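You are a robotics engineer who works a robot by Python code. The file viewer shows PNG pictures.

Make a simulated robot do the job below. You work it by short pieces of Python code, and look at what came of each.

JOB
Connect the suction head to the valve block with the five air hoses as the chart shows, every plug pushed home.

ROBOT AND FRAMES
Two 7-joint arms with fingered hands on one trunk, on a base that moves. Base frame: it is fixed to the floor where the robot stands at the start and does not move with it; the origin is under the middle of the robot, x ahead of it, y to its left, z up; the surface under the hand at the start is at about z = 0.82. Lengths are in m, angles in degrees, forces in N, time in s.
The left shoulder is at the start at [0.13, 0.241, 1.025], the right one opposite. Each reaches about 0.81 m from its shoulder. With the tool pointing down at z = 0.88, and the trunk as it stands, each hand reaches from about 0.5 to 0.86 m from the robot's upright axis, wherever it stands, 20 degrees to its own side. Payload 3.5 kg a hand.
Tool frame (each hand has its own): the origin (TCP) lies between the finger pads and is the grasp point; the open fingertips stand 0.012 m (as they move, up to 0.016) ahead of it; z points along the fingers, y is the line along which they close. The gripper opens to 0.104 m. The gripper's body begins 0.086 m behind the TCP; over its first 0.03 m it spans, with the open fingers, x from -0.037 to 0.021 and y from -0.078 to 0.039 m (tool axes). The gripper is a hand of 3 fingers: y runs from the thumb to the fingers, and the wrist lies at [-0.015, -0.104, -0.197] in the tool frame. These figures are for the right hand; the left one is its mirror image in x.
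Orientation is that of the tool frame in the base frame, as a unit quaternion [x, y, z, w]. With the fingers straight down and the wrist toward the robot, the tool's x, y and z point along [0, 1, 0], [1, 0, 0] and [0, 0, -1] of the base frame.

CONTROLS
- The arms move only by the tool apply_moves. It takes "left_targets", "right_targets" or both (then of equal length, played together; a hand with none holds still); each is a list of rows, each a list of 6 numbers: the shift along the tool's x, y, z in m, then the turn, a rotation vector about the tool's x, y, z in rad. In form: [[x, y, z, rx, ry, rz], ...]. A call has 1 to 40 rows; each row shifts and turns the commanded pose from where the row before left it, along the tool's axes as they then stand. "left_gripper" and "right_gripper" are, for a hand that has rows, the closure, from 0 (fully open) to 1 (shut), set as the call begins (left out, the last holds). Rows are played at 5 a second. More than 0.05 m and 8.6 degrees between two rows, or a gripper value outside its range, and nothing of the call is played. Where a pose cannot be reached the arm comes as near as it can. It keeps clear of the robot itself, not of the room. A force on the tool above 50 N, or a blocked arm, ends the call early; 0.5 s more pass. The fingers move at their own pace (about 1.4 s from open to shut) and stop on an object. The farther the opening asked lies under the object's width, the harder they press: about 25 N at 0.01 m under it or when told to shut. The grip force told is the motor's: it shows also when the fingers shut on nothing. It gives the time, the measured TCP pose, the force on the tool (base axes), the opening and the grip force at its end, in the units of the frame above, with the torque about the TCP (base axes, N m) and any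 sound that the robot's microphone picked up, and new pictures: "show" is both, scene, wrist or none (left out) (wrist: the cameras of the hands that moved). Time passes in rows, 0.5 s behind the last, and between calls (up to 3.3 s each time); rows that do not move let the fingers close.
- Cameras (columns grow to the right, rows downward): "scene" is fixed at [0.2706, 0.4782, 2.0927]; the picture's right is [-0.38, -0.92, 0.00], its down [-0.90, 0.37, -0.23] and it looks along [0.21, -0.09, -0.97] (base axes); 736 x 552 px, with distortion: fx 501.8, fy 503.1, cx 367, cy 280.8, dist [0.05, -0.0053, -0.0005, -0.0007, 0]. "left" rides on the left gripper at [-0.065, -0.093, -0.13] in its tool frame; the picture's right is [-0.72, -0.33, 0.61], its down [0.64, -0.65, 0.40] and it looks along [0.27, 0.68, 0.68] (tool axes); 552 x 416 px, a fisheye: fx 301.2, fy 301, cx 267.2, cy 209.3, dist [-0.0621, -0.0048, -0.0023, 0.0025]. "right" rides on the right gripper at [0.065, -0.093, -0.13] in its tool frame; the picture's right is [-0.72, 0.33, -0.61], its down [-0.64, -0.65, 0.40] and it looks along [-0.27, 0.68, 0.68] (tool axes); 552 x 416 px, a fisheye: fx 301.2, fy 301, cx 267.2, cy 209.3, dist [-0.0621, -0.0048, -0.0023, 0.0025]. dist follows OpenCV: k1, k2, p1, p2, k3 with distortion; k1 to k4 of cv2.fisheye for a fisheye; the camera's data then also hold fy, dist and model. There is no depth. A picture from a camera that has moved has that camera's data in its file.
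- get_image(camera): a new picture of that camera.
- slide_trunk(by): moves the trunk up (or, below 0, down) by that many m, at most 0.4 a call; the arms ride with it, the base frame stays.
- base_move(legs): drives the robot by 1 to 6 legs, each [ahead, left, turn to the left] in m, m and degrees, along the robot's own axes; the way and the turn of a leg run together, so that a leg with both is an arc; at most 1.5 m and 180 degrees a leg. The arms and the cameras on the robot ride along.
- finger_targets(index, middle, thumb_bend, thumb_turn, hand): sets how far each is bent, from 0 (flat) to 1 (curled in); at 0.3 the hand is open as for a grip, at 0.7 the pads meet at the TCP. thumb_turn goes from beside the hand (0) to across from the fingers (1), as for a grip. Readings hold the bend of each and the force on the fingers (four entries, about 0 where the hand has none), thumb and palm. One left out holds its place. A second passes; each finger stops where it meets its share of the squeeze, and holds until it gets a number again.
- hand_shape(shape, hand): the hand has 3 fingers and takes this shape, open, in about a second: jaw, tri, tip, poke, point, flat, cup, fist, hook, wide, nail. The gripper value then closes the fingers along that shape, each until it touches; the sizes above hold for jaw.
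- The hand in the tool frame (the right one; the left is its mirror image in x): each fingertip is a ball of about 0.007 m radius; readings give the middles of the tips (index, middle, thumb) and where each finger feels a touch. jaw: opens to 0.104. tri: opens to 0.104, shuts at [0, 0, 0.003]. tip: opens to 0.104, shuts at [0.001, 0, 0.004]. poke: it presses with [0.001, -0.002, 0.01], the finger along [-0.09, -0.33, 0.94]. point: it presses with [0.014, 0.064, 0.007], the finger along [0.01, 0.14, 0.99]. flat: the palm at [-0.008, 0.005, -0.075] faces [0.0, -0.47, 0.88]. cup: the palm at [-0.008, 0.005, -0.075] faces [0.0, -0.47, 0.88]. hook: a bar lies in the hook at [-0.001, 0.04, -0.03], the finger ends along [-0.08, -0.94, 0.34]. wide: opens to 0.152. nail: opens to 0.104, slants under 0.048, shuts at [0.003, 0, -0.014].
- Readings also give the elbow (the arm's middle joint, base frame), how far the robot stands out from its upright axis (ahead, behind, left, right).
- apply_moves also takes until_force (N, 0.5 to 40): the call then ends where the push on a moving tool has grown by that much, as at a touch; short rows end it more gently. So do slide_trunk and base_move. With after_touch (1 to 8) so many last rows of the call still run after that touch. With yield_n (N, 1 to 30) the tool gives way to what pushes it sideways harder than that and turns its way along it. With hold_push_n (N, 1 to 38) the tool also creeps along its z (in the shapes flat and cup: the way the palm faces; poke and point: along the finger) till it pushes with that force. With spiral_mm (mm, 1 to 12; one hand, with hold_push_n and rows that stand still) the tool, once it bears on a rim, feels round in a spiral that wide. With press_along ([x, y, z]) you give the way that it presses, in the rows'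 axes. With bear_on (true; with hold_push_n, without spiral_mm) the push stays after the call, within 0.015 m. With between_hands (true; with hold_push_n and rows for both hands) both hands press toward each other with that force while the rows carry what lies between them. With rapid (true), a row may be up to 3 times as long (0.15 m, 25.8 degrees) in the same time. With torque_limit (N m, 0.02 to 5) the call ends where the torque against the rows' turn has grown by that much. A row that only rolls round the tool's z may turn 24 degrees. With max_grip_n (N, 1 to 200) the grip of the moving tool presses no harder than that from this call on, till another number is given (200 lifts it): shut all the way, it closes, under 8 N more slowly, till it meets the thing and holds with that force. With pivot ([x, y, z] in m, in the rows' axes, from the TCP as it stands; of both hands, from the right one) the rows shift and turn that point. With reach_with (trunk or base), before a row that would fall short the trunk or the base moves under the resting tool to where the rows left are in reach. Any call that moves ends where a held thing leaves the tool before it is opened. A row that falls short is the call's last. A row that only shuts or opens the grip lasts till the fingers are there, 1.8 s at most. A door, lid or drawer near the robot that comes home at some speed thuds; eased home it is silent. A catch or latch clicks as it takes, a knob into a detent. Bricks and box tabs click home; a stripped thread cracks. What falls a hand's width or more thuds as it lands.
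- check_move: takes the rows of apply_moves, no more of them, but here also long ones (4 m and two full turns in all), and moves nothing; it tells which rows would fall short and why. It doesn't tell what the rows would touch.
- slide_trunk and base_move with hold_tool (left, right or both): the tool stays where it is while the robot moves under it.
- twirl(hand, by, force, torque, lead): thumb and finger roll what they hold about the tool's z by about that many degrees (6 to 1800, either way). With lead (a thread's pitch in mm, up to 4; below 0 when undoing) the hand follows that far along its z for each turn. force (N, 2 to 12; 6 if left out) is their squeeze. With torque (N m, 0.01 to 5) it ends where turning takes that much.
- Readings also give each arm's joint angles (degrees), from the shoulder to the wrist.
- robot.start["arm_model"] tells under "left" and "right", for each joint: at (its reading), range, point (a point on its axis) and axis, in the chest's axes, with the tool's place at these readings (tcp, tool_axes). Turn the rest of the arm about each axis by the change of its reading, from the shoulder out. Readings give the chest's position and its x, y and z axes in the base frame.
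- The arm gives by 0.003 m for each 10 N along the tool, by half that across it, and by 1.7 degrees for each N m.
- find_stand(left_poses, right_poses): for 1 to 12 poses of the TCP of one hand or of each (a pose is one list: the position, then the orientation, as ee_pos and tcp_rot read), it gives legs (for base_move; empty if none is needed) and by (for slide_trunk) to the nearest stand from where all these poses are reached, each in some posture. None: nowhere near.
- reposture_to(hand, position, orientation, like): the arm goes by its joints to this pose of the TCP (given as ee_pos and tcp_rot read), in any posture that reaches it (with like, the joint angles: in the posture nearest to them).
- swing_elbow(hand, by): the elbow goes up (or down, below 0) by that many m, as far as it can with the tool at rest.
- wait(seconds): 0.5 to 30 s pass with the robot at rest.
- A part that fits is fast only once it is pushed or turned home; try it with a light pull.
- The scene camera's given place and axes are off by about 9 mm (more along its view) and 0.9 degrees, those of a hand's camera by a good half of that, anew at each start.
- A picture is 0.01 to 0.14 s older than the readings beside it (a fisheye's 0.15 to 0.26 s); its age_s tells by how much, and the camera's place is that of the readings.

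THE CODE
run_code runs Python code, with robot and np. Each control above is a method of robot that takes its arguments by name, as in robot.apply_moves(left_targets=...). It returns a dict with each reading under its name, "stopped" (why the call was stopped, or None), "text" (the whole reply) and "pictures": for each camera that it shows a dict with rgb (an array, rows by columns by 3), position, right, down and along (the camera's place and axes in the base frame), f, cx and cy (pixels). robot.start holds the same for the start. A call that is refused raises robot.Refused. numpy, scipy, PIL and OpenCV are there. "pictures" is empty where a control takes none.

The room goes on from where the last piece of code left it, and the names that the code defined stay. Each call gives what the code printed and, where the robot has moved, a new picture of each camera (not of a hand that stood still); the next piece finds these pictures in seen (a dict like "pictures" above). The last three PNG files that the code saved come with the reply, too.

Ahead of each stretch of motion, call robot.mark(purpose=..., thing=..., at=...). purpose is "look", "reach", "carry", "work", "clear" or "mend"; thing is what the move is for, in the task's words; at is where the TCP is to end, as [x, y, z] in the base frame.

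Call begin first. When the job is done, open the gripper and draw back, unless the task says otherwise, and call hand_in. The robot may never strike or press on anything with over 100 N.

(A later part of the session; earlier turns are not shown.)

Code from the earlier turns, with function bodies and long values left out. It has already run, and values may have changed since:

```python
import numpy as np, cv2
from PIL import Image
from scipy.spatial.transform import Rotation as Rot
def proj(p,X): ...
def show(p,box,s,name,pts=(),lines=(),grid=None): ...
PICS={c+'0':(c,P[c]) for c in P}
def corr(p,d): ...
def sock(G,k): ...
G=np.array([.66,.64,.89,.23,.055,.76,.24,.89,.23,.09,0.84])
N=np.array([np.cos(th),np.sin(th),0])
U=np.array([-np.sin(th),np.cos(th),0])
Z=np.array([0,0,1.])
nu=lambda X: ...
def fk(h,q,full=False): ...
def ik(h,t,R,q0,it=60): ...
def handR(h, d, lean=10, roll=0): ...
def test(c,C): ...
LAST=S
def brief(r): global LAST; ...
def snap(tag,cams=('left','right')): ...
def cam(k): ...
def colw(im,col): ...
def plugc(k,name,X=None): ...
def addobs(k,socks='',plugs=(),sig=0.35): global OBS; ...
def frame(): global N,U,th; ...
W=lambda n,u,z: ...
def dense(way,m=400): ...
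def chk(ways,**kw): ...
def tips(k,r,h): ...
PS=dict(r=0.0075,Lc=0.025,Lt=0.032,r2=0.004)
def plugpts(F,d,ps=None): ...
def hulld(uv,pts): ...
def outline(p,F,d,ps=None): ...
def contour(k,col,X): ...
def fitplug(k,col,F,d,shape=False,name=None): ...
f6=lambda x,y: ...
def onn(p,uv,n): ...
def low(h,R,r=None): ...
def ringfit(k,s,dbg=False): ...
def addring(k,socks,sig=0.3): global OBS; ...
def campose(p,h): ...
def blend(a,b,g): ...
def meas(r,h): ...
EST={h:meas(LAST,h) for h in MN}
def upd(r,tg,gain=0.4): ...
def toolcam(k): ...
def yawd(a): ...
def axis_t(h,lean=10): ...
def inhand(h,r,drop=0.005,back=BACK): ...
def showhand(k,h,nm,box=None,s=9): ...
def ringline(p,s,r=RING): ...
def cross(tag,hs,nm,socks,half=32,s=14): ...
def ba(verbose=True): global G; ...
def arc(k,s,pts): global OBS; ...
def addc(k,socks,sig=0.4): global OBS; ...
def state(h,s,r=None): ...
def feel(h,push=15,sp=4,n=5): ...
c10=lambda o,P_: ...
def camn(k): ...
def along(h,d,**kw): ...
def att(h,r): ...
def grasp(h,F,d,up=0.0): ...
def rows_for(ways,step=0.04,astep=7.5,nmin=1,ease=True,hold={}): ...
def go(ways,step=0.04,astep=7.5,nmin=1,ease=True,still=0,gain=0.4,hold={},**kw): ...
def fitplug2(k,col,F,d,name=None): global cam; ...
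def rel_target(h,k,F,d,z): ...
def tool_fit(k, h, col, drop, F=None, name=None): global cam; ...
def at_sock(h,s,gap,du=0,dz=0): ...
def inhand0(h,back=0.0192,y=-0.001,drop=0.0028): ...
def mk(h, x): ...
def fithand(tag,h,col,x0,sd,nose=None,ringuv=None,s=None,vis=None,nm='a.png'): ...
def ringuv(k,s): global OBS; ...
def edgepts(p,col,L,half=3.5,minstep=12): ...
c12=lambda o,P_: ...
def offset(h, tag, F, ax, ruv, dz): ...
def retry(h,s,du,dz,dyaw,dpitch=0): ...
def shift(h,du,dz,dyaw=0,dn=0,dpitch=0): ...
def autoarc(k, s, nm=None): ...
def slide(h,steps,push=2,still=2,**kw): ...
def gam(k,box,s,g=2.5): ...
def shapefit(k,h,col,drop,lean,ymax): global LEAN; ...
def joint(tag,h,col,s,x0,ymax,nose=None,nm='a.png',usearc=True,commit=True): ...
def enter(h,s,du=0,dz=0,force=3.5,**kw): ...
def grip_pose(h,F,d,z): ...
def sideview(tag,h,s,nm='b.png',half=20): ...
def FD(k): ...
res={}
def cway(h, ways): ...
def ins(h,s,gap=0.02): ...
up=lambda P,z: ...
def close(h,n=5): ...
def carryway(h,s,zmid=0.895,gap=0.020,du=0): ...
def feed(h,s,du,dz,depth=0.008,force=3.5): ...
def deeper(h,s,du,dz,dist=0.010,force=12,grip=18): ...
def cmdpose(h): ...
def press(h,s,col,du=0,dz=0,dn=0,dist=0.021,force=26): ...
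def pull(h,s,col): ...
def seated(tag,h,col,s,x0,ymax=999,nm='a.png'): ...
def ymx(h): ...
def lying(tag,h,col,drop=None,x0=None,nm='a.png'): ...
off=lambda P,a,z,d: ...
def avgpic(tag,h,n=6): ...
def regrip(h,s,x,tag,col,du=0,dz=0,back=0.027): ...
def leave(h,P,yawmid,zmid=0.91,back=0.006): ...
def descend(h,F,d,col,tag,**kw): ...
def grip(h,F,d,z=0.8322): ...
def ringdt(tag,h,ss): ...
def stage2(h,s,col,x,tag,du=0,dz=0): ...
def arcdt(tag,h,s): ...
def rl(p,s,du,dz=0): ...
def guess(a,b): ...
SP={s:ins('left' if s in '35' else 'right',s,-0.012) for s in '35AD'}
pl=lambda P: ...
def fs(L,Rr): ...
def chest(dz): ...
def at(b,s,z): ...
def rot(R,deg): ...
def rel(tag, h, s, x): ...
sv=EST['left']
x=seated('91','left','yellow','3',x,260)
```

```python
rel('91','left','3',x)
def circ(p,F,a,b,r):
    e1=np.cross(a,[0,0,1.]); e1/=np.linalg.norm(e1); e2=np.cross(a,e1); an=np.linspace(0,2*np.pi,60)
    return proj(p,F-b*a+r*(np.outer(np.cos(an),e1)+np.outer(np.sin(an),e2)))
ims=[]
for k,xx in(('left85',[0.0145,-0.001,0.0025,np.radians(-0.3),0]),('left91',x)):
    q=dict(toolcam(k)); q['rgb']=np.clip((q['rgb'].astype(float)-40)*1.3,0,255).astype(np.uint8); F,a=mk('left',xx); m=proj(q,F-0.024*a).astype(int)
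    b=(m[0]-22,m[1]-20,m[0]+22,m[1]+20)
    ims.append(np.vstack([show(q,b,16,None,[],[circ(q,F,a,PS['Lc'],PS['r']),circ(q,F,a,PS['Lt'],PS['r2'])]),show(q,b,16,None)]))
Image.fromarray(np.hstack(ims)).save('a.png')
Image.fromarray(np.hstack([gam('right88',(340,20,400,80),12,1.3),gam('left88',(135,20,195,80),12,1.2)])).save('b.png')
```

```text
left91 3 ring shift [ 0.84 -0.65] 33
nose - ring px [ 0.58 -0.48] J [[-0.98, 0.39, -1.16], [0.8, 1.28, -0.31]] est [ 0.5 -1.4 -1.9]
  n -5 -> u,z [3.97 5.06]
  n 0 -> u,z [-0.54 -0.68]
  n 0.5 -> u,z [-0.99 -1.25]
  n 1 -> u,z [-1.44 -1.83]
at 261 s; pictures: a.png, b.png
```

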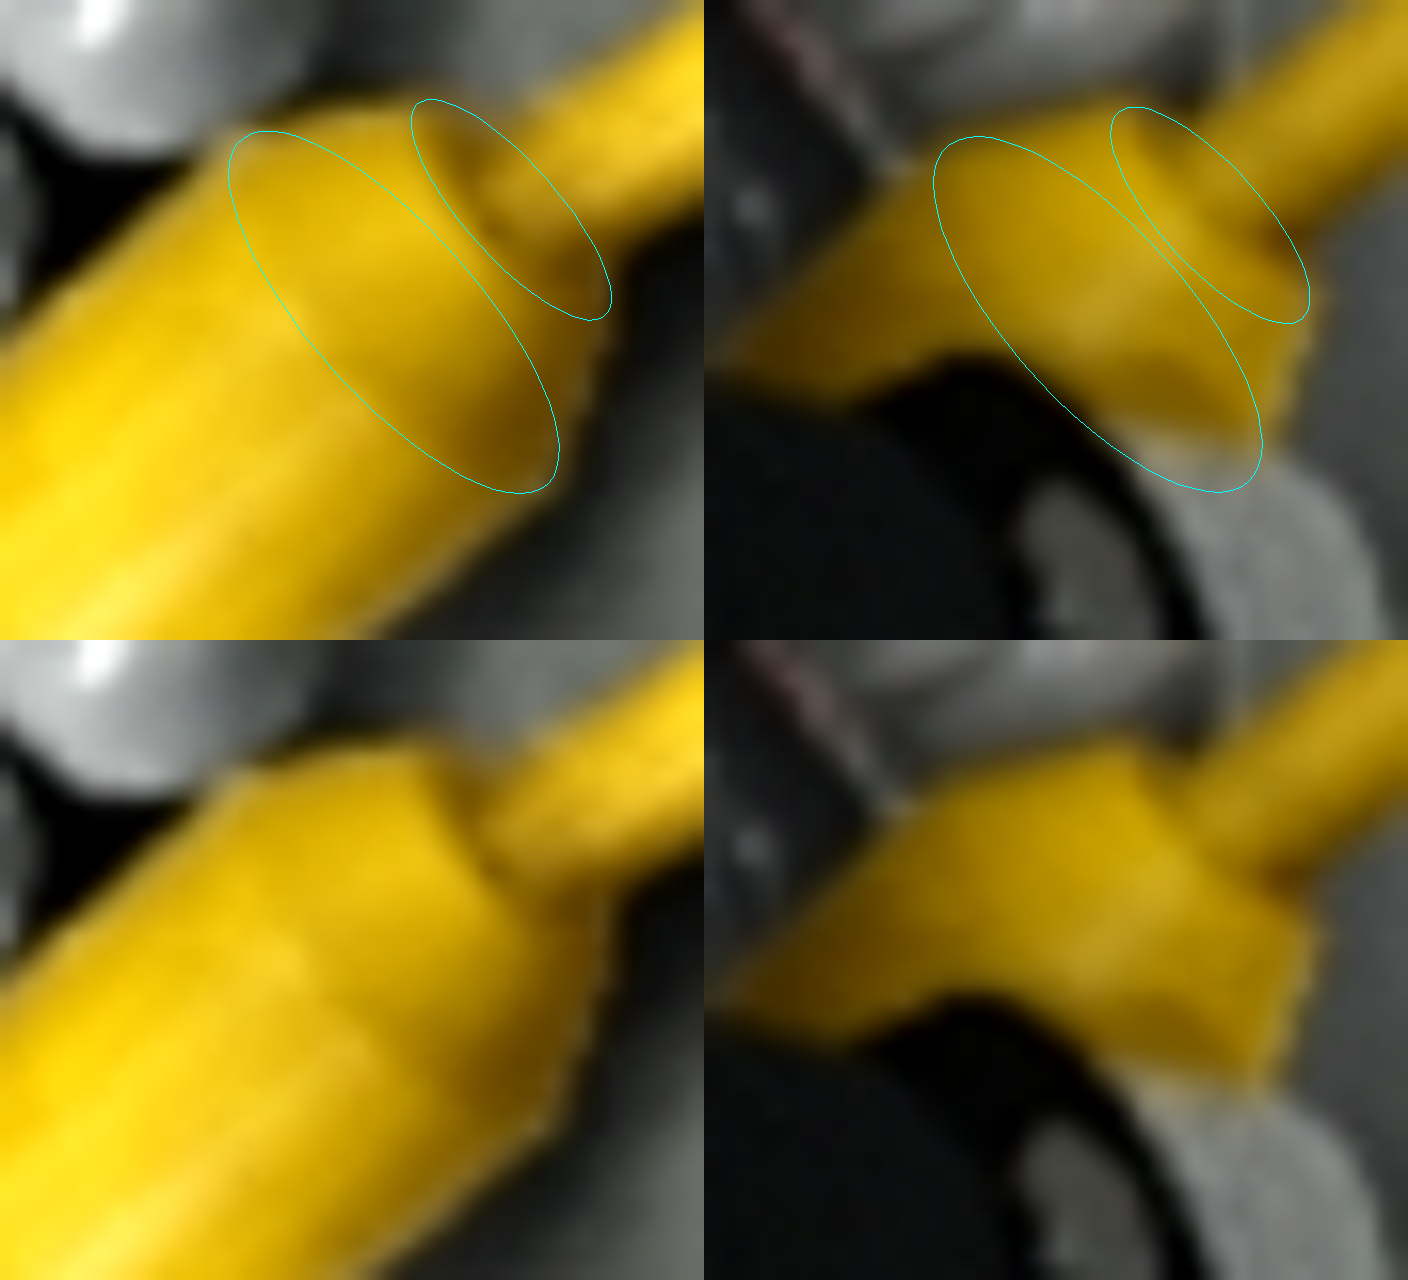

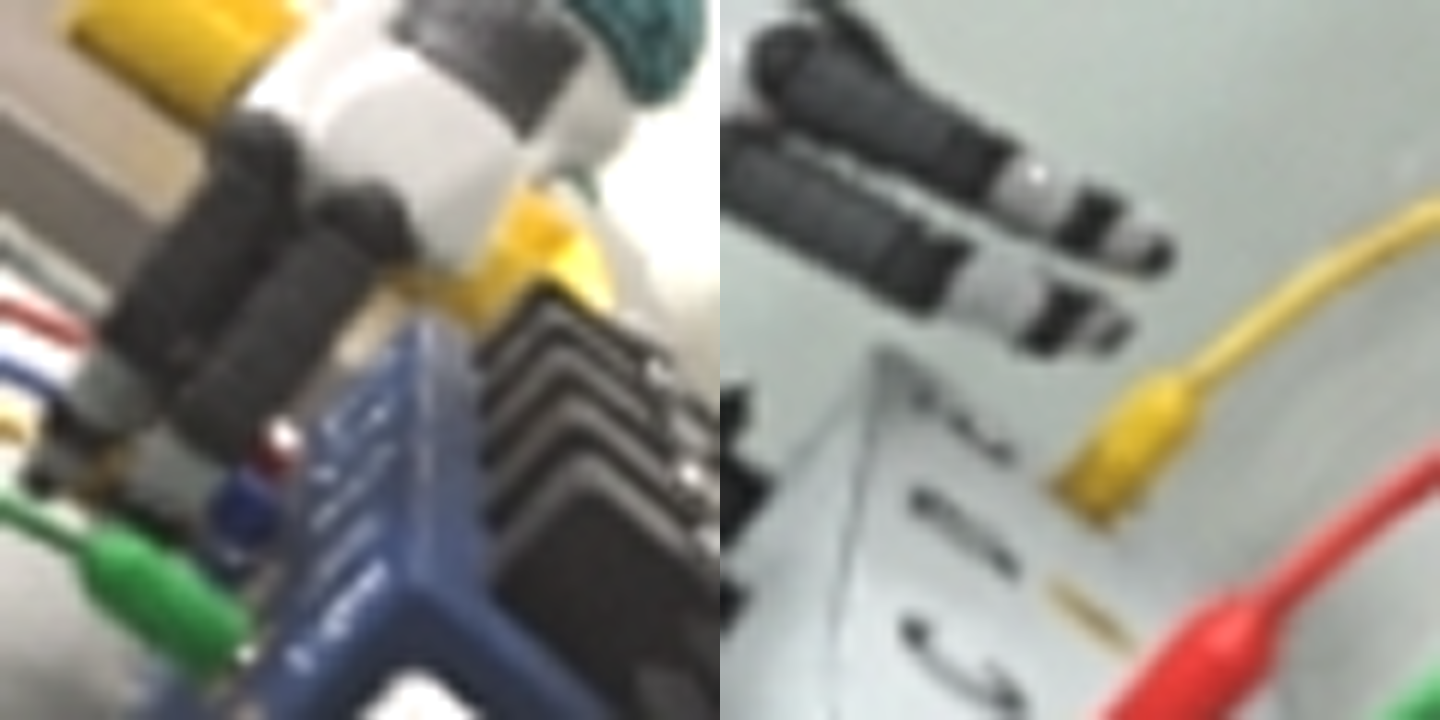

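```python
r=along('left',0.008,step=0.0015,until_force=3.5); state('left','3')
snap('92',('left',)); x=seated('92','left','yellow','3',x,260); rel('92','left','3',x)
```

```text
t 262.0 stopped: stopped in row 5 (left hand): the force on the tool changed by as much as was asked; the commanded pose now lies on the row's line, as far along as the tool got | base [0.0929, 0.1927, 13.0] trunk [-0.138, 0.616]
  left nuz [0.7679 0.4773 0.8725] F [-0.5 -0.5 -0.1] w 0.0108 g 10.1 q [96, 38, -54, 49, 101, -99, -78] elb [0.51 0.58 1.01]
  right nuz [ 0.7571 -0.1372  0.9048] F [ 0.1 -0.3 -0.2] w 0.0384 g 0.0 q [112, 17, -29, 2, 63, -113, -94] elb [ 0.54 -0.15  1.09]
  > left joints allow a turn about the tool's z of: [20.0, -230.0]
  > stops so far: 1, the hardest at 54 N
  > stopped in row 5 (left hand): the force on the tool changed by as much as was asked; the commanded pose now lies on the row's line, as far along as the tool got
  est left [0.7683 0.4771 0.872 ]
   left front - socket (mm) [-11.4  -1.8  -1.3] F [-0.5 -0.5 -0.1] M [ 0.    0.   -0.02] tips [[-0.0062, 0.0119, 0.0043], [0.0104, 0.0128, 0.0031], [0.0009, -0.0132, 0.003]] [8.0, 2.3, 0.0, 0.0, 9.2, 0.0]
left92 back 22.5 y 0.1 drop 4.0 yaw -0.2 pitch -0.3 n 39 res 0.08
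   front-socket [-11.2  -2.9  -1.8] world yaw 0.0, nose up -0.2
left92 3 ring shift [ 0.72 -1.15] 32
nose - ring px [-3.36  1.18] J [[-1.0, 0.4, -1.16], [0.82, 1.29, -0.32]] est [ 3.8 -2.9 -1.8]
  n -5 -> u,z [6.4  9.41]
  n 0 -> u,z [1.78 3.52]
  n 0.5 -> u,z [1.32 2.93]
  n 1 -> u,z [0.86 2.34]
at 262 s; pictures: scene, a.png
```

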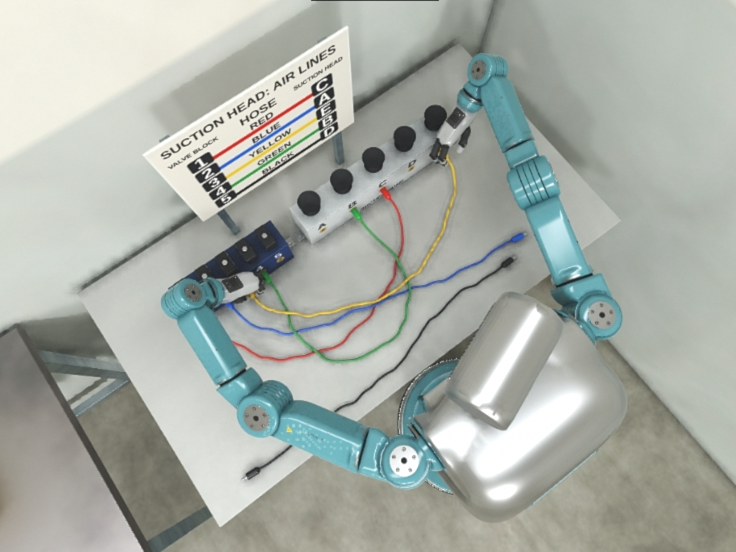

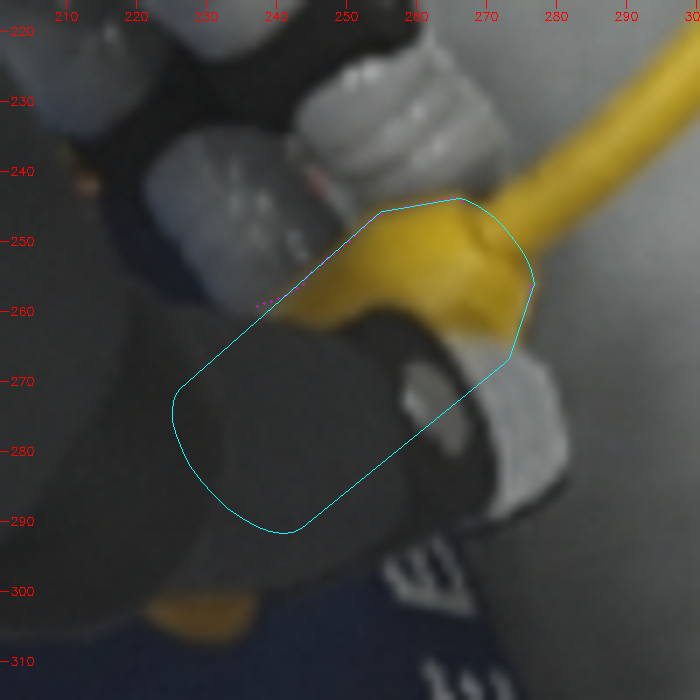

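```python
t,R=EST['left']; e=0.0021*U+0.0014*Z
robot.mark(purpose='work',thing='push yellow plug into port 3',at=(t+e+0.005*N).tolist())
r=go({'left':[(t+e+0.0015*N,R),(t+e+0.012*N,R)]},step=0.0018,ease=False,until_force=13,max_grip_n=16,left_gripper=1); state('left','3')
snap('93',('left',)); x=seated('93','left','yellow','3',x,258)
```

```text
t 264.3 stopped: stopped in row 8 (left hand): the force on the tool changed by as much as was asked; the commanded pose now lies on the row's line, as far along as the tool got | base [0.0929, 0.1928, 13.0] trunk [-0.139, 0.616]
  left nuz [0.7732 0.48   0.8731] F [-4.9 -1.4  0.4] w 0.0092 g 16.5 q [98, 36, -54, 43, 100, -100, -81] elb [0.51 0.57 1.01]
  right nuz [ 0.7568 -0.1373  0.9051] F [ 0.1  0.2 -0.8] w 0.0384 g 0.0 q [112, 17, -29, 2, 63, -113, -94] elb [ 0.54 -0.15  1.09]
  > left joints allow a turn about the tool's z of: [10.0, -220.0]
  > stops so far: 1, the hardest at 54 N
  > stopped in row 8 (left hand): the force on the tool changed by as much as was asked; the commanded pose now lies on the row's line, as far along as the tool got
  est left [0.7738 0.4795 0.8736]
   left front - socket (mm) [-5.9  0.4  0.2] F [-4.9 -1.4  0.4] M [-0.05  0.05 -0.07] tips [[-0.0062, 0.0119, 0.0043], [0.0104, 0.0128, 0.0031], [0.0009, -0.0132, 0.003]] [12.3, 5.0, 0.0, 0.0, 14.2, 0.0]
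left93 back 21.9 y 0.2 drop 4.1 yaw -0.1 pitch -0.4 n 37 res 0.16
   front-socket [-6.3 -0.9 -0.4] world yaw -0.4, nose up -0.4
at 264 s; pictures: scene, left, a.png
```

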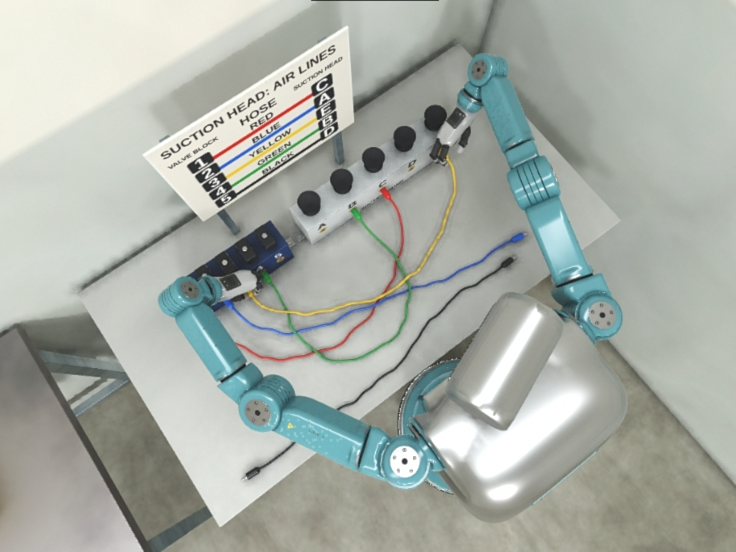

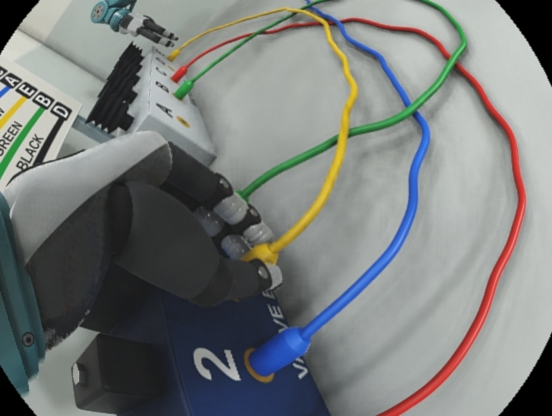

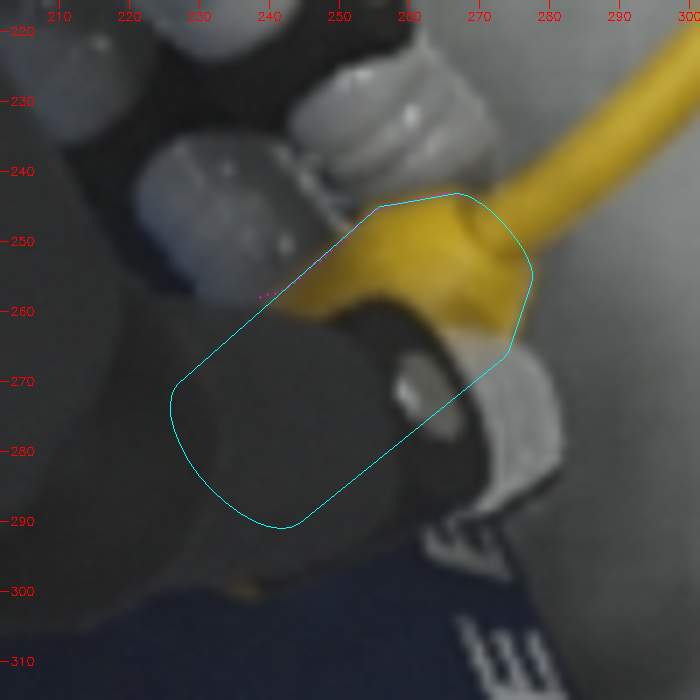

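```python
x=regrip('left','3',x,'94','yellow',du=-0.0006,dz=-0.0004,back=0.026)
if 0.023<x[0]<0.029 and abs(x[1])<0.004:
    r=press('left','3','yellow',du=-(x[1]+0.0008),dn=x[0]-0.0257,dz=0.0033-x[2],dist=0.030,force=34)
    if 'snap' in r['text']: r=pull('left','3','yellow')
snap('95',('left','scene','right'))
```

```text
t 265.4 stopped: None | base [0.0928, 0.1927, 13.0] trunk [-0.139, 0.616]
  left nuz [0.7711 0.4792 0.873 ] F [ 0.9  0.6 -0.6] w 0.0224 g 0.0 q [96, 39, -53, 50, 100, -98, -78] elb [0.5  0.58 1.01]
  right nuz [ 0.7572 -0.1372  0.9048] F [-0.8  0.5 -0.3] w 0.0384 g 0.0 q [112, 17, -29, 2, 63, -113, -94] elb [ 0.54 -0.15  1.09]
  > left joints allow a turn about the tool's z of: [20.0, -230.0]
  > stops so far: 1, the hardest at 54 N
  err left [ 1.2  0.2 -0.6] [ 0.23 -0.49  0.24] ff [0.0, 0.0, 0.0, 0.1, 0.1, 0.0]
left94 back 25.2 y 0.1 drop 3.3 yaw 0.3 pitch 0.1 n 44 res 0.13
   front-socket [-6.6 -1.1  0. ] world yaw -0.2, nose up 0.1
t 266.8 stopped: None | base [0.0928, 0.1927, 13.0] trunk [-0.139, 0.616]
  left nuz [0.7697 0.4793 0.873 ] F [-1.  -0.1  0.6] w 0.0128 g 17.1 q [96, 39, -53, 50, 100, -98, -78] elb [0.5  0.58 1.01]
  right nuz [ 0.7572 -0.1371  0.9049] F [ 0.2 -0.6  0.4] w 0.0384 g 0.0 q [112, 17, -29, 2, 63, -113, -94] elb [ 0.54 -0.15  1.09]
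  > left joints allow a turn about the tool's z of: [20.0, -230.0]
  > stops so far: 1, the hardest at 54 N
  err left [-0.5  0.9 -0.1] [ 0.12 -0.29  0.1 ] ff [6.2, 3.9, 0.0, 0.0, 9.4, 0.0]
t 269.3 stopped: stopped in row 10 (left hand): the force on the tool changed by as much as was asked; the commanded pose now lies on the row's line, as far along as the tool got | base [0.0931, 0.1928, 13.0] trunk [-0.139, 0.616]
  left nuz [0.7813 0.4812 0.8751] F [-13.8   1.5   3.8] w 0.0074 g 25.0 q [99, 34, -54, 39, 98, -100, -83] elb [0.52 0.56 1.02]
  right nuz [ 0.7553 -0.1374  0.9053] F [0.4 0.1 0.2] w 0.0384 g 0.1 q [112, 17, -29, 2, 63, -113, -94] elb [ 0.54 -0.15  1.09]
  > left joints allow a turn about the tool's z of: [10.0, -220.0]
  > heard: snap
  > stops so far: 1, the hardest at 54 N
  > stopped in row 10 (left hand): the force on the tool changed by as much as was asked; the commanded pose now lies on the row's line, as far along as the tool got
  est left [0.7807 0.4808 0.8749]
   left front - socket (mm) [1.  1.8 1.6] F [-13.8   1.5   3.8] M [ 0.    0.02 -0.07] tips [[-0.0146, 0.0056, 0.0022], [0.0107, 0.0145, 0.0053], [-0.0067, -0.011, 0.0018]] [8.1, 10.8, 0.1, 0.1, 23.9, 0.0]
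t 270.5 stopped: None | base [0.093, 0.1928, 13.0] trunk [-0.139, 0.616]
  left nuz [0.7763 0.4793 0.8732] F [10.4  2.2  1.8] w 0.0069 g 24.6 q [96, 38, -52, 48, 99, -98, -79] elb [0.51 0.57 1.01]
  right nuz [ 0.7591 -0.1359  0.9044] F [0.3 0.4 0. ] w 0.0384 g 0.0 q [112, 17, -29, 2, 63, -113, -94] elb [ 0.54 -0.15  1.09]
  > left joints allow a turn about the tool's z of: [20.0, -230.0]
  > stops so far: 1, the hardest at 54 N
  err left [ 0.3 -1.7 -1.8] [ 0.26 -1.4   0.55] ff [0.9, 9.5, 0.1, 0.1, 20.2, 0.0]
   left front - socket (mm) [-3.7  1.2  1.1] F [10.4  2.2  1.8] M [-0.01 -0.04  0.05] tips [[-0.0141, 0.0047, 0.0022], [0.0114, 0.013, 0.0029], [-0.0042, -0.0122, 0.0025]] [0.9, 9.5, 0.1, 0.1, 20.2, 0.0]
at 271 s; pictures: scene, a.png
```

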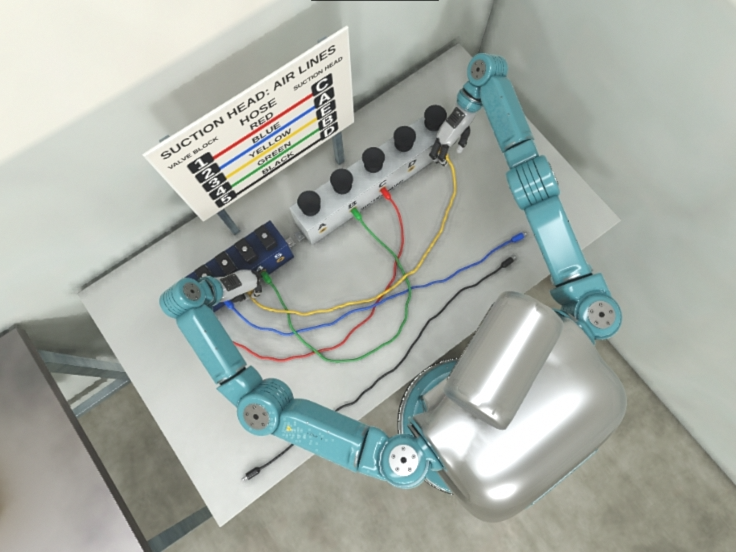

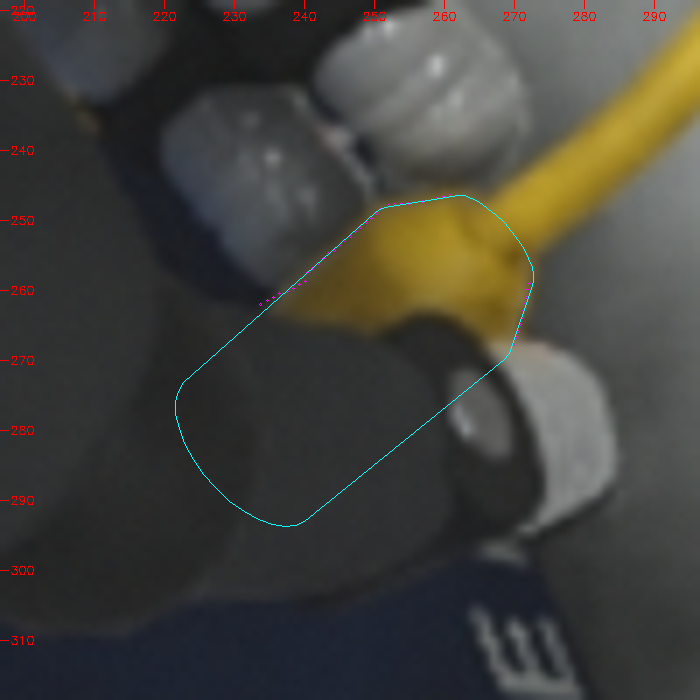

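```python
sc=cam('scene95')
res['bluR']=fitplug('scene95','blue',*guess((523.5,235),(513,240)))
res['blkR']=fitplug('scene95','blk',*guess((513,258.5),(504,265)),False,'a.png')
res['blkL']=fitplug('scene95','blk',*guess((247,475.5),(257,469)),False,'b.png')
GP={k:grip_pose('left' if k[-1]=='L' else 'right',*res[k],0.832) for k in('blkL','bluR','blkR')}
c1=np.array(LAST['chest position']); C1=np.array(LAST['chest axes']).T; print(nu(c1))
POS={'left':[('blkL',*GP['blkL']),('5',*SP['5'])],'right':[('bluR',*GP['bluR']),('blkR',*GP['blkR']),('A',*SP['A']),('D',*SP['D'])]}
for du in(0,0.05,0.18,0.24): print(du); test(c1+du*U,C1)
qa=np.array(LAST['right_joint angles'])
for P in[(W(0.60,-0.27,0.93),handR('right',yawd(-55),2)),(W(0.54,-0.32,0.91),handR('right',yawd(-80),2))]:
    qb,e,m,el=ik('right',C1.T@(P[0]-c1),C1.T@P[1],[103,80,-72,110,95,-70,-10]); print(qb.round(),m,e)
    for s in np.linspace(0,1,9):
        t,R,pts,ax=fk('right',qa+(qb-qa)*s,True); print('  ',nu(c1+C1@t).round(3),'z',nu(C1@R[:,2]).round(2),'elb',nu(c1+C1@pts[3]).round(2),'wrist',nu(c1+C1@pts[5]).round(2))
```

```text
scene95 blue front [ 0.4925 -0.1758  0.8294] yaw -99.9 rms 0.32 66 
scene95 blk front [ 0.4592 -0.1111  0.8294] yaw -90.6 rms 0.32 61 
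scene95 blk front [0.4244 0.7225 0.8294] yaw 85.7 rms 0.45 76 
[0.2374 0.1677 1.045 ]
0
   blkL:19 5:25 
   bluR:X140 blkR:X267 A:X5 D:24 
0.05
   blkL:7 5:28 
   bluR:X82 blkR:X195 A:20 D:21 
0.18
   blkL:X141 5:29 
   bluR:12 blkR:X6 A:30 D:X25 
0.24
   blkL:X259 5:17 
   bluR:25 blkR:11 A:27 D:X49 
[ 93.  96. -60. 109. 108. -69. -22.] 34.71010547330387 1.5642366205681037e-16
   [ 0.759 -0.137  0.905] z [-0.17 -0.01 -0.98] elb [ 0.54 -0.15  1.09] wrist [ 0.81 -0.24  1.1 ]
   [ 0.785 -0.203  0.926] z [-0.04 -0.04 -1.  ] elb [ 0.53 -0.2   1.08] wrist [ 0.79 -0.3   1.13]
   [ 0.792 -0.261  0.949] z [ 0.06 -0.09 -0.99] elb [ 0.51 -0.24  1.06] wrist [ 0.75 -0.34  1.15]
   [ 0.785 -0.304  0.97 ] z [ 0.13 -0.14 -0.98] elb [ 0.48 -0.28  1.05] wrist [ 0.71 -0.37  1.17]
   [ 0.766 -0.329  0.984] z [ 0.18 -0.17 -0.97] elb [ 0.44 -0.31  1.05] wrist [ 0.67 -0.38  1.18]
   [ 0.738 -0.336  0.987] z [ 0.19 -0.18 -0.96] elb [ 0.4  -0.34  1.04] wrist [ 0.64 -0.38  1.18]
   [ 0.701 -0.327  0.977] z [ 0.17 -0.17 -0.97] elb [ 0.35 -0.36  1.04] wrist [ 0.6  -0.37  1.17]
   [ 0.655 -0.304  0.957] z [ 0.11 -0.11 -0.99] elb [ 0.3  -0.37  1.05] wrist [ 0.56 -0.36  1.15]
   [ 0.6  -0.27  0.93] z [ 0.02 -0.03 -1.  ] elb [ 0.25 -0.38  1.05] wrist [ 0.52 -0.34  1.13]
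[ 96. 114. -69. 121.  99. -60.  -2.] 22.8923994392202 3.671944381371457e-16
   [ 0.759 -0.137  0.905] z [-0.17 -0.01 -0.98] elb [ 0.54 -0.15  1.09] wrist [ 0.81 -0.24  1.1 ]
   [ 0.784 -0.227  0.93 ] z [-0.05 -0.08 -1.  ] elb [ 0.53 -0.21  1.08] wrist [ 0.78 -0.32  1.14]
   [ 0.785 -0.306  0.958] z [ 0.04 -0.16 -0.99] elb [ 0.49 -0.26  1.07] wrist [ 0.73 -0.37  1.17]
   [ 0.767 -0.364  0.981] z [ 0.1  -0.23 -0.97] elb [ 0.45 -0.3   1.06] wrist [ 0.68 -0.4   1.18]
   [ 0.737 -0.398  0.994] z [ 0.13 -0.28 -0.95] elb [ 0.4  -0.34  1.05] wrist [ 0.63 -0.41  1.19]
   [ 0.699 -0.408  0.992] z [ 0.14 -0.3  -0.95] elb [ 0.34 -0.36  1.05] wrist [ 0.58 -0.41  1.18]
   [ 0.653 -0.397  0.974] z [ 0.12 -0.26 -0.96] elb [ 0.28 -0.37  1.05] wrist [ 0.54 -0.4   1.17]
   [ 0.6   -0.368  0.944] z [ 0.07 -0.18 -0.98] elb [ 0.22 -0.37  1.06] wrist [ 0.49 -0.38  1.14]
   [ 0.54 -0.32  0.91] z [ 0.01 -0.03 -1.  ] elb [ 0.16 -0.36  1.07] wrist [ 0.44 -0.35  1.11]
at 271 s; pictures: a.png, b.png
```

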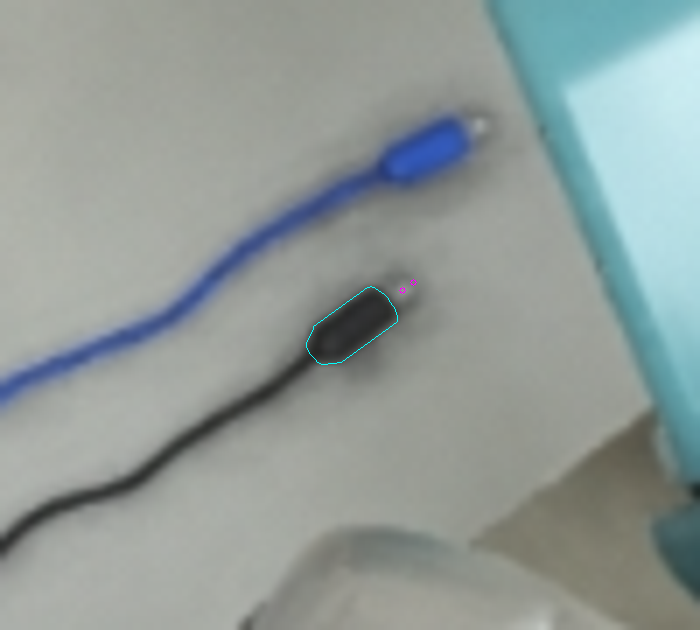

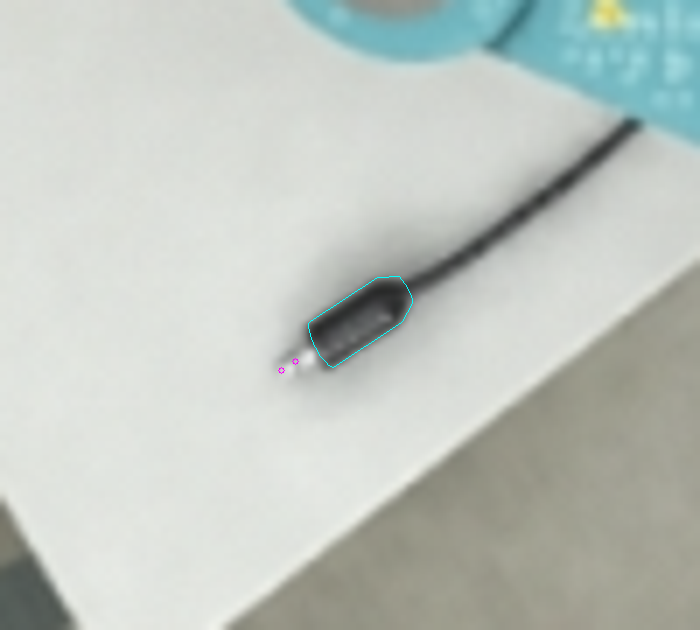

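```python
EST['right']=meas(LAST,'right'); t0,R0=EST['right']
for dn,du,dz in[(-0.03,0,0.02),(-0.05,0,0.03),(-0.07,0.0,0.03),(-0.06,-0.03,0.03)]:
    P=(t0+dn*N+du*U+dz*Z,R0); q0=qa.copy(); q0[3]=45; q0[1]+=15
    qb,e,m,el=ik('right',C1.T@(P[0]-c1),C1.T@P[1],q0,it=11); qb,e,m,el=ik('right',C1.T@(P[0]-c1),C1.T@P[1],qb,it=10); print((dn,du,dz),qb.round(),round(m),round(e,4))
    path=np.array([nu(c1+C1@fk('right',qa+(qb-qa)*s)[0]) for s in np.linspace(0,1,11)]); print(((path-path[0])*1e3).round(0).T)
```

```text
(-0.03, 0, 0.02) [  97.   33.  -39.   47.   92. -115.  -67.] 0 0.0117
[[  0.   5.   8.  10.  10.   9.   6.   1.  -6. -14. -24.]
 [  0.  -3.  -6.  -8.  -9.  -8.  -8.  -6.  -3.   0.   4.]
 [  0.   4.   8.  12.  15.  17.  19.  21.  21.  21.  19.]]
(-0.05, 0, 0.03) [  95.   38.  -40.   57.   98. -115.  -61.] 0 0.0084
[[  0.   6.  10.  12.  11.   7.   1.  -7. -17. -30. -46.]
 [  0.  -5.  -8. -11. -12. -12. -11.  -9.  -5.  -1.   3.]
 [  0.   6.  12.  18.  23.  27.  29.  31.  32.  31.  30.]]
(-0.07, 0.0, 0.03) [  91.   41.  -38.   66.  101. -115.  -56.] 0 0.0054
[[  0.   7.  11.  12.  10.   4.  -4. -15. -30. -47. -67.]
 [  0.  -5. -10. -13. -14. -14. -13. -10.  -7.  -2.   3.]
 [  0.   7.  13.  19.  24.  28.  31.  33.  33.  32.  30.]]
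(-0.06, -0.03, 0.03) [  96.   42.  -43.   57.  101. -115.  -64.] 0 0.011
[[  0.   6.   9.  10.   8.   4.  -3. -12. -24. -38. -54.]
 [  0.  -9. -16. -22. -27. -30. -32. -32. -31. -29. -26.]
 [  0.   7.  13.  19.  24.  28.  31.  33.  33.  32.  29.]]
at 271 s; pictures: none, as the robot has not moved
```

```python
P=(t0-0.10*N-0.03*U+0.04*Z,handR('right',yawd(-8),-3))
qb,e,m,el=ik('right',C1.T@(P[0]-c1),C1.T@P[1],[97,50,-50,75,105,-100,-55],it=25); print(qb.round(),round(m),round(e,4))
for s in np.linspace(0,1,9):
    t,R=fk('right',qa+(qb-qa)*s); t=c1+C1@t; R=C1@R
    print(nu(t).round(3),'mid finger front',nu(t+R@[-0.019,0.026,0.004]).round(3),'palm front',nu(t+R@[-0.037,0,-0.086]).round(3))
```

```text
[ 99.  62. -59.  84. 117. -96. -53.] 19 0.0
[ 0.759 -0.137  0.905] mid finger front [ 0.777 -0.111  0.897] palm front [ 0.811 -0.137  0.983]
[ 0.778 -0.165  0.925] mid finger front [ 0.799 -0.141  0.92 ] palm front [ 0.821 -0.168  1.009]
[ 0.788 -0.187  0.945] mid finger front [ 0.81  -0.164  0.941] palm front [ 0.823 -0.191  1.032]
[ 0.788 -0.201  0.961] mid finger front [ 0.811 -0.179  0.959] palm front [ 0.817 -0.205  1.05 ]
[ 0.779 -0.206  0.972] mid finger front [ 0.803 -0.185  0.97 ] palm front [ 0.805 -0.211  1.061]
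[ 0.762 -0.204  0.975] mid finger front [ 0.786 -0.183  0.973] palm front [ 0.788 -0.209  1.065]
[ 0.737 -0.195  0.97 ] mid finger front [ 0.76  -0.174  0.968] palm front [ 0.764 -0.2    1.06 ]
[ 0.702 -0.182  0.959] mid finger front [ 0.726 -0.16   0.956] palm front [ 0.736 -0.187  1.047]
[ 0.659 -0.166  0.944] mid finger front [ 0.682 -0.143  0.939] palm front [ 0.7   -0.172  1.028]
at 271 s; pictures: none, as the robot has not moved
```

```python
from scipy.optimize import minimize
def pth(qb):
    out=[]
    for s in np.linspace(0,1,9):
        t,R=fk('right',qa+(qb-qa)*s); t=c1+C1@t; R=C1@R
        out.append(np.r_[nu(t),nu(t+R@[-0.019,0.026,0.004]),nu(t+R@[-0.037,0,-0.086]),nu(R[:,2])])
    return np.array(out)
def cost(qb):
    A=pth(qb)
    return (np.clip(A[:,3]-0.781,0,1)**2).sum()*4e5+(np.clip(0.905+0.02*np.linspace(0,1,9)-A[:,2],0,1)**2).sum()*4e5+(np.clip(A[:,6]-0.813,0,1)**2).sum()*4e5+max(0,55-qb[3])**2+max(0,-108-qb[5])**2+((qb-qa)**2).sum()*1e-3+((A[-1,9:]-[-0.1,0,-1])**2).sum()*300+max(0,A[-1,2]-0.95)**2*1e4
o=minimize(cost,np.array([97,40,-40,58,95,-108,-65.]),method='Powell',options=dict(maxfev=3000)); qb=o.x; print(qb.round(),o.fun); print(pth(qb).round(3))
```

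```text
[  89.  222.  -98.   94.  132. -108. -115.] 61.35217989191757
[[ 0.759 -0.137  0.905  0.777 -0.111  0.897  0.811 -0.137  0.983 -0.174 -0.005 -0.985]
 [ 0.71  -0.339  0.908  0.735 -0.32   0.902  0.75  -0.347  0.992 -0.055 -0.032 -0.998]
 [ 0.579 -0.498  0.91   0.609 -0.486  0.903  0.614 -0.505  0.996 -0.034 -0.134 -0.99 ]
 [ 0.401 -0.583  0.915  0.431 -0.578  0.906  0.437 -0.589  1.001 -0.106 -0.219 -0.97 ]
 [ 0.211 -0.586  0.924  0.241 -0.587  0.913  0.252 -0.595  1.007 -0.221 -0.234 -0.947]
 [ 0.044 -0.514  0.934  0.073 -0.52   0.921  0.088 -0.532  1.014 -0.315 -0.171 -0.933]
 [-0.071 -0.384  0.94  -0.044 -0.395  0.927 -0.032 -0.414  1.02  -0.335 -0.063 -0.94 ]
 [-0.114 -0.23   0.938 -0.089 -0.246  0.927 -0.089 -0.269  1.02  -0.254  0.024 -0.967]
 [-0.084 -0.091  0.925 -0.061 -0.113  0.919 -0.08  -0.128  1.011 -0.092  0.008 -0.996]]
at 271 s; pictures: none, as the robot has not moved
```

```python
bd=[(80,125),(17,55),(-75,-15),(50,75),(50,125),(-108,-70),(-110,-45)]
def cost2(qb):
    A=pth(qb); return cost(qb)+max(0,np.linalg.norm(A[-1,:3]-[0.68,-0.2,0.93])-0.04)**2*1e4
o=minimize(cost2,np.array([97,40,-40,58,95,-105,-65.]),method='L-BFGS-B',bounds=bd); qb=o.x; print(qb.round(),o.fun); print(pth(qb).round(3))
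```

```text
[  91.   55.  -38.   54.  100. -108.  -46.] 68.35446464435253
[[ 0.759 -0.137  0.905  0.777 -0.111  0.897  0.811 -0.137  0.983 -0.174 -0.005 -0.985]
 [ 0.764 -0.161  0.907  0.785 -0.136  0.9    0.815 -0.167  0.986 -0.163  0.027 -0.986]
 [ 0.765 -0.183  0.91   0.788 -0.161  0.903  0.814 -0.195  0.988 -0.155  0.056 -0.986]
 [ 0.761 -0.204  0.913  0.786 -0.184  0.906  0.81  -0.221  0.991 -0.152  0.081 -0.985]
 [ 0.754 -0.222  0.916  0.78  -0.204  0.909  0.801 -0.244  0.993 -0.155  0.102 -0.983]
 [ 0.743 -0.238  0.918  0.77  -0.222  0.912  0.79  -0.263  0.995 -0.164  0.121 -0.979]
 [ 0.728 -0.25   0.921  0.756 -0.235  0.914  0.775 -0.279  0.996 -0.182  0.138 -0.974]
 [ 0.71  -0.259  0.923  0.739 -0.246  0.915  0.759 -0.29   0.996 -0.209  0.153 -0.966]
 [ 0.689 -0.264  0.924  0.718 -0.252  0.915  0.74  -0.298  0.995 -0.246  0.167 -0.955]]
at 271 s; pictures: none, as the robot has not moved
```

```python
t,R=fk('right',qb); ta,Ra=fk('right',qa); t=c1+C1@t+(t0-(c1+C1@ta)); R=C1@R
robot.mark(purpose='mend',thing='fold the straight right arm back, toward the blue right plug',at=t.tolist())
r=brief(robot.reposture_to(hand='right',position=t.tolist(),orientation=Rot.from_matrix(R).as_quat().tolist(),like=qb.tolist()))
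upd(r,{'right':(t,R)},0.5)
```

```text
t 272.6 stopped: None | base [0.0928, 0.1927, 13.0] trunk [-0.139, 0.616]
  left nuz [0.7722 0.477  0.8758] F [-4.9 -1.3  2.6] w 0.0038 g 24.8 q [96, 38, -52, 49, 99, -99, -78] elb [0.51 0.58 1.01]
  right nuz [ 0.6891 -0.263   0.9235] F [-0.1  1.3  0.2] w 0.0384 g 0.1 q [92, 55, -39, 54, 101, -108, -47] elb [ 0.44 -0.31  1.01]
  > stops so far: 1, the hardest at 54 N
  err right [ 0.  -0.6 -0.7] [ 0.   -0.14  0.09] ff [0.1, 0.0, 0.1, 0.0, 0.1, 0.0]
at 273 s; pictures: scene, right, left
```

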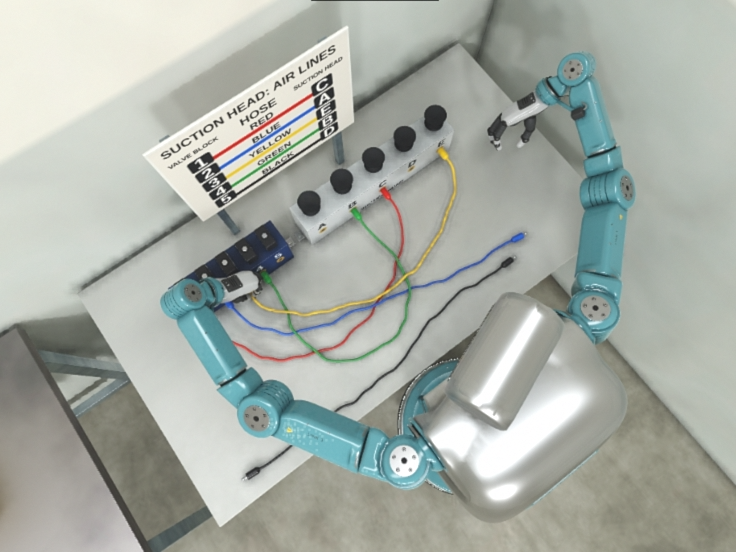

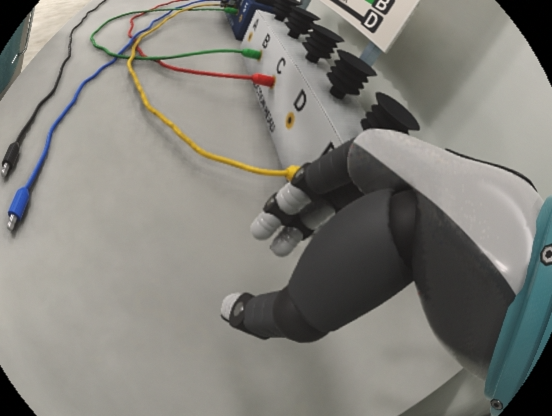

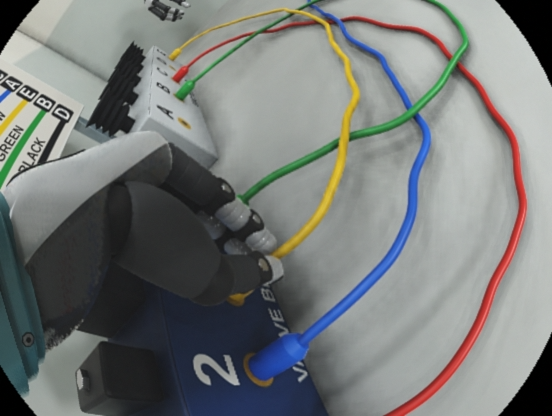

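```python
gk=GP['blkL']
ways={'left':leave('left',up(gk,0.025),43,zmid=0.915),'right':[(W(0.515,-0.335,0.885),handR('right',yawd(-92),2))]}
rw=rows_for(ways,hold={'left':2}); c=robot.check_move(**rw); print(len(rw['left_targets']),c['text'].split('\n')[0])
if 'every row' in c['text']:
    robot.mark(purpose='reach',thing='black hose, left plug',at=gk[0].tolist())
    r=go(ways,hold={'left':2},left_gripper=0.64,max_grip_n=10)
    snap('96',('left','scene','right'))
    try: F,d,_=lying('96','left','blk'); print(nu(F),np.degrees(np.arctan2(d@U,d@N)))
    except Exception as e: print(e)
```

```text
17 every row is in reach
t 276.9 stopped: None | base [0.0928, 0.1927, 13.0] trunk [-0.138, 0.616]
  left nuz [0.4208 0.7074 0.8547] F [ 0.7 -0.4  1.5] w 0.0374 g 0.1 q [79, 140, -81, 125, 120, -36, -32] elb [0.07 0.63 1.14]
  right nuz [ 0.5151 -0.3334  0.8858] F [ 0.2 -0.5 -0.3] w 0.0384 g 0.1 q [60, 130, -57, 127, 102, -32, 8] elb [ 0.15 -0.32  1.17]
  > left joints allow a turn about the tool's z of: [180.0, -20.0]
  > right joints allow a turn about the tool's z of: [0.0, -110.0]
  > stops so far: 1, the hardest at 54 N
  err left [-3.4  0.6 -2.3] [-0.04 -0.03  0.05] ff [0.0, 0.1, 0.1, 0.1, 0.0, 0.0]
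  err right [0.  0.9 0.9] [ 0.1   0.07 -0.18] ff [0.1, 0.1, 0.1, 0.1, 0.0, 0.0]
left96 back 17.1 side 1.6 yaw -0.5 (drop 25.0) 0.22 82
[0.4232 0.7232 0.8297] 86.22677146510516
at 277 s; pictures: scene, right, left, a.png
```

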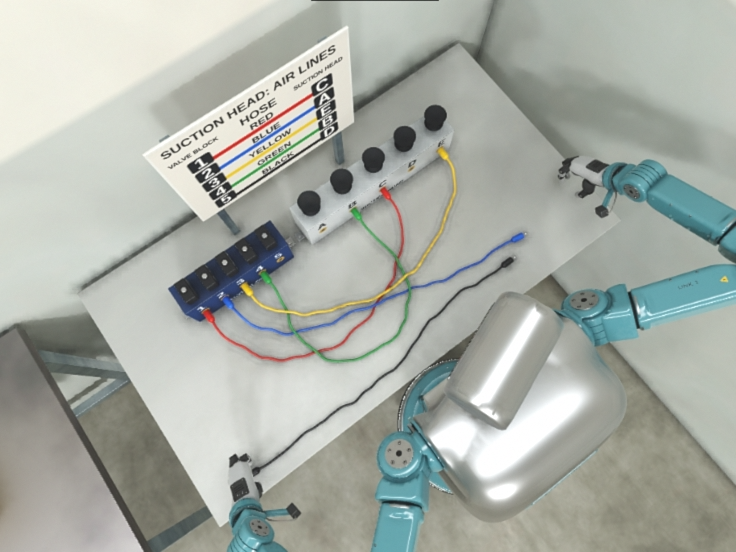

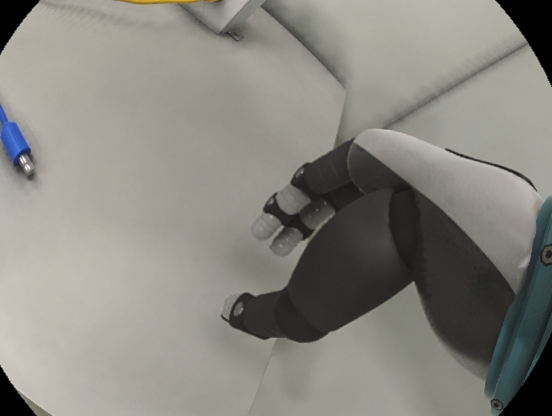

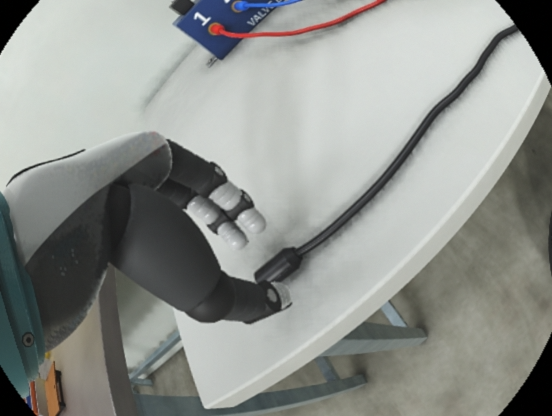

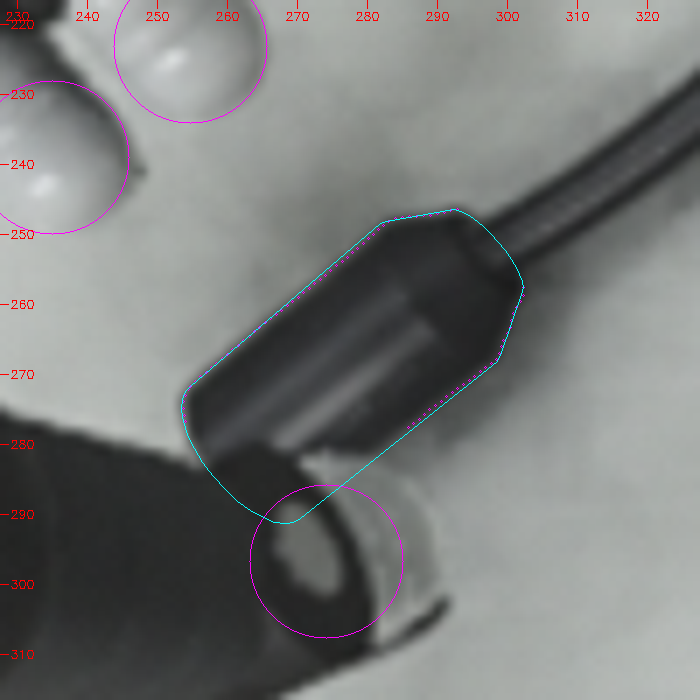

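```python
BACK=0.0164
F,d=descend('left',F,d,'blk','97')
```

```text
t 278.3 stopped: None | base [0.0928, 0.1927, 13.0] trunk [-0.138, 0.616]
  left nuz [0.423  0.7076 0.8318] F [-0.6 -0.3  2. ] w 0.0374 g 0.0 q [78, 138, -85, 125, 118, -31, -31] elb [0.08 0.63 1.14]
  right nuz [ 0.5146 -0.3337  0.8863] F [-0.  -0.6 -0.1] w 0.0384 g 0.1 q [60, 130, -57, 127, 102, -32, 8] elb [ 0.15 -0.32  1.17]
  > left joints allow a turn about the tool's z of: [180.0, -10.0]
  > stops so far: 1, the hardest at 54 N
  err left [0.3 0.8 0.9] [-0.05 -0.22  0.09] ff [2.4, 0.0, 0.0, 0.1, 0.0, 0.0]
left97 back 15.9 side -1.9 yaw -1.5 (drop 2.1) 0.37 66
[0.4217 0.7232 0.8297] 87.8 [[-0.0064, 0.0258, 0.0042], [0.0111, 0.0263, 0.0035], [0.0001, -0.027, 0.0023]] [2.4, 0.0, 0.0, 0.1, 0.0, 0.0]
at 278 s; pictures: scene, left, a.png
```

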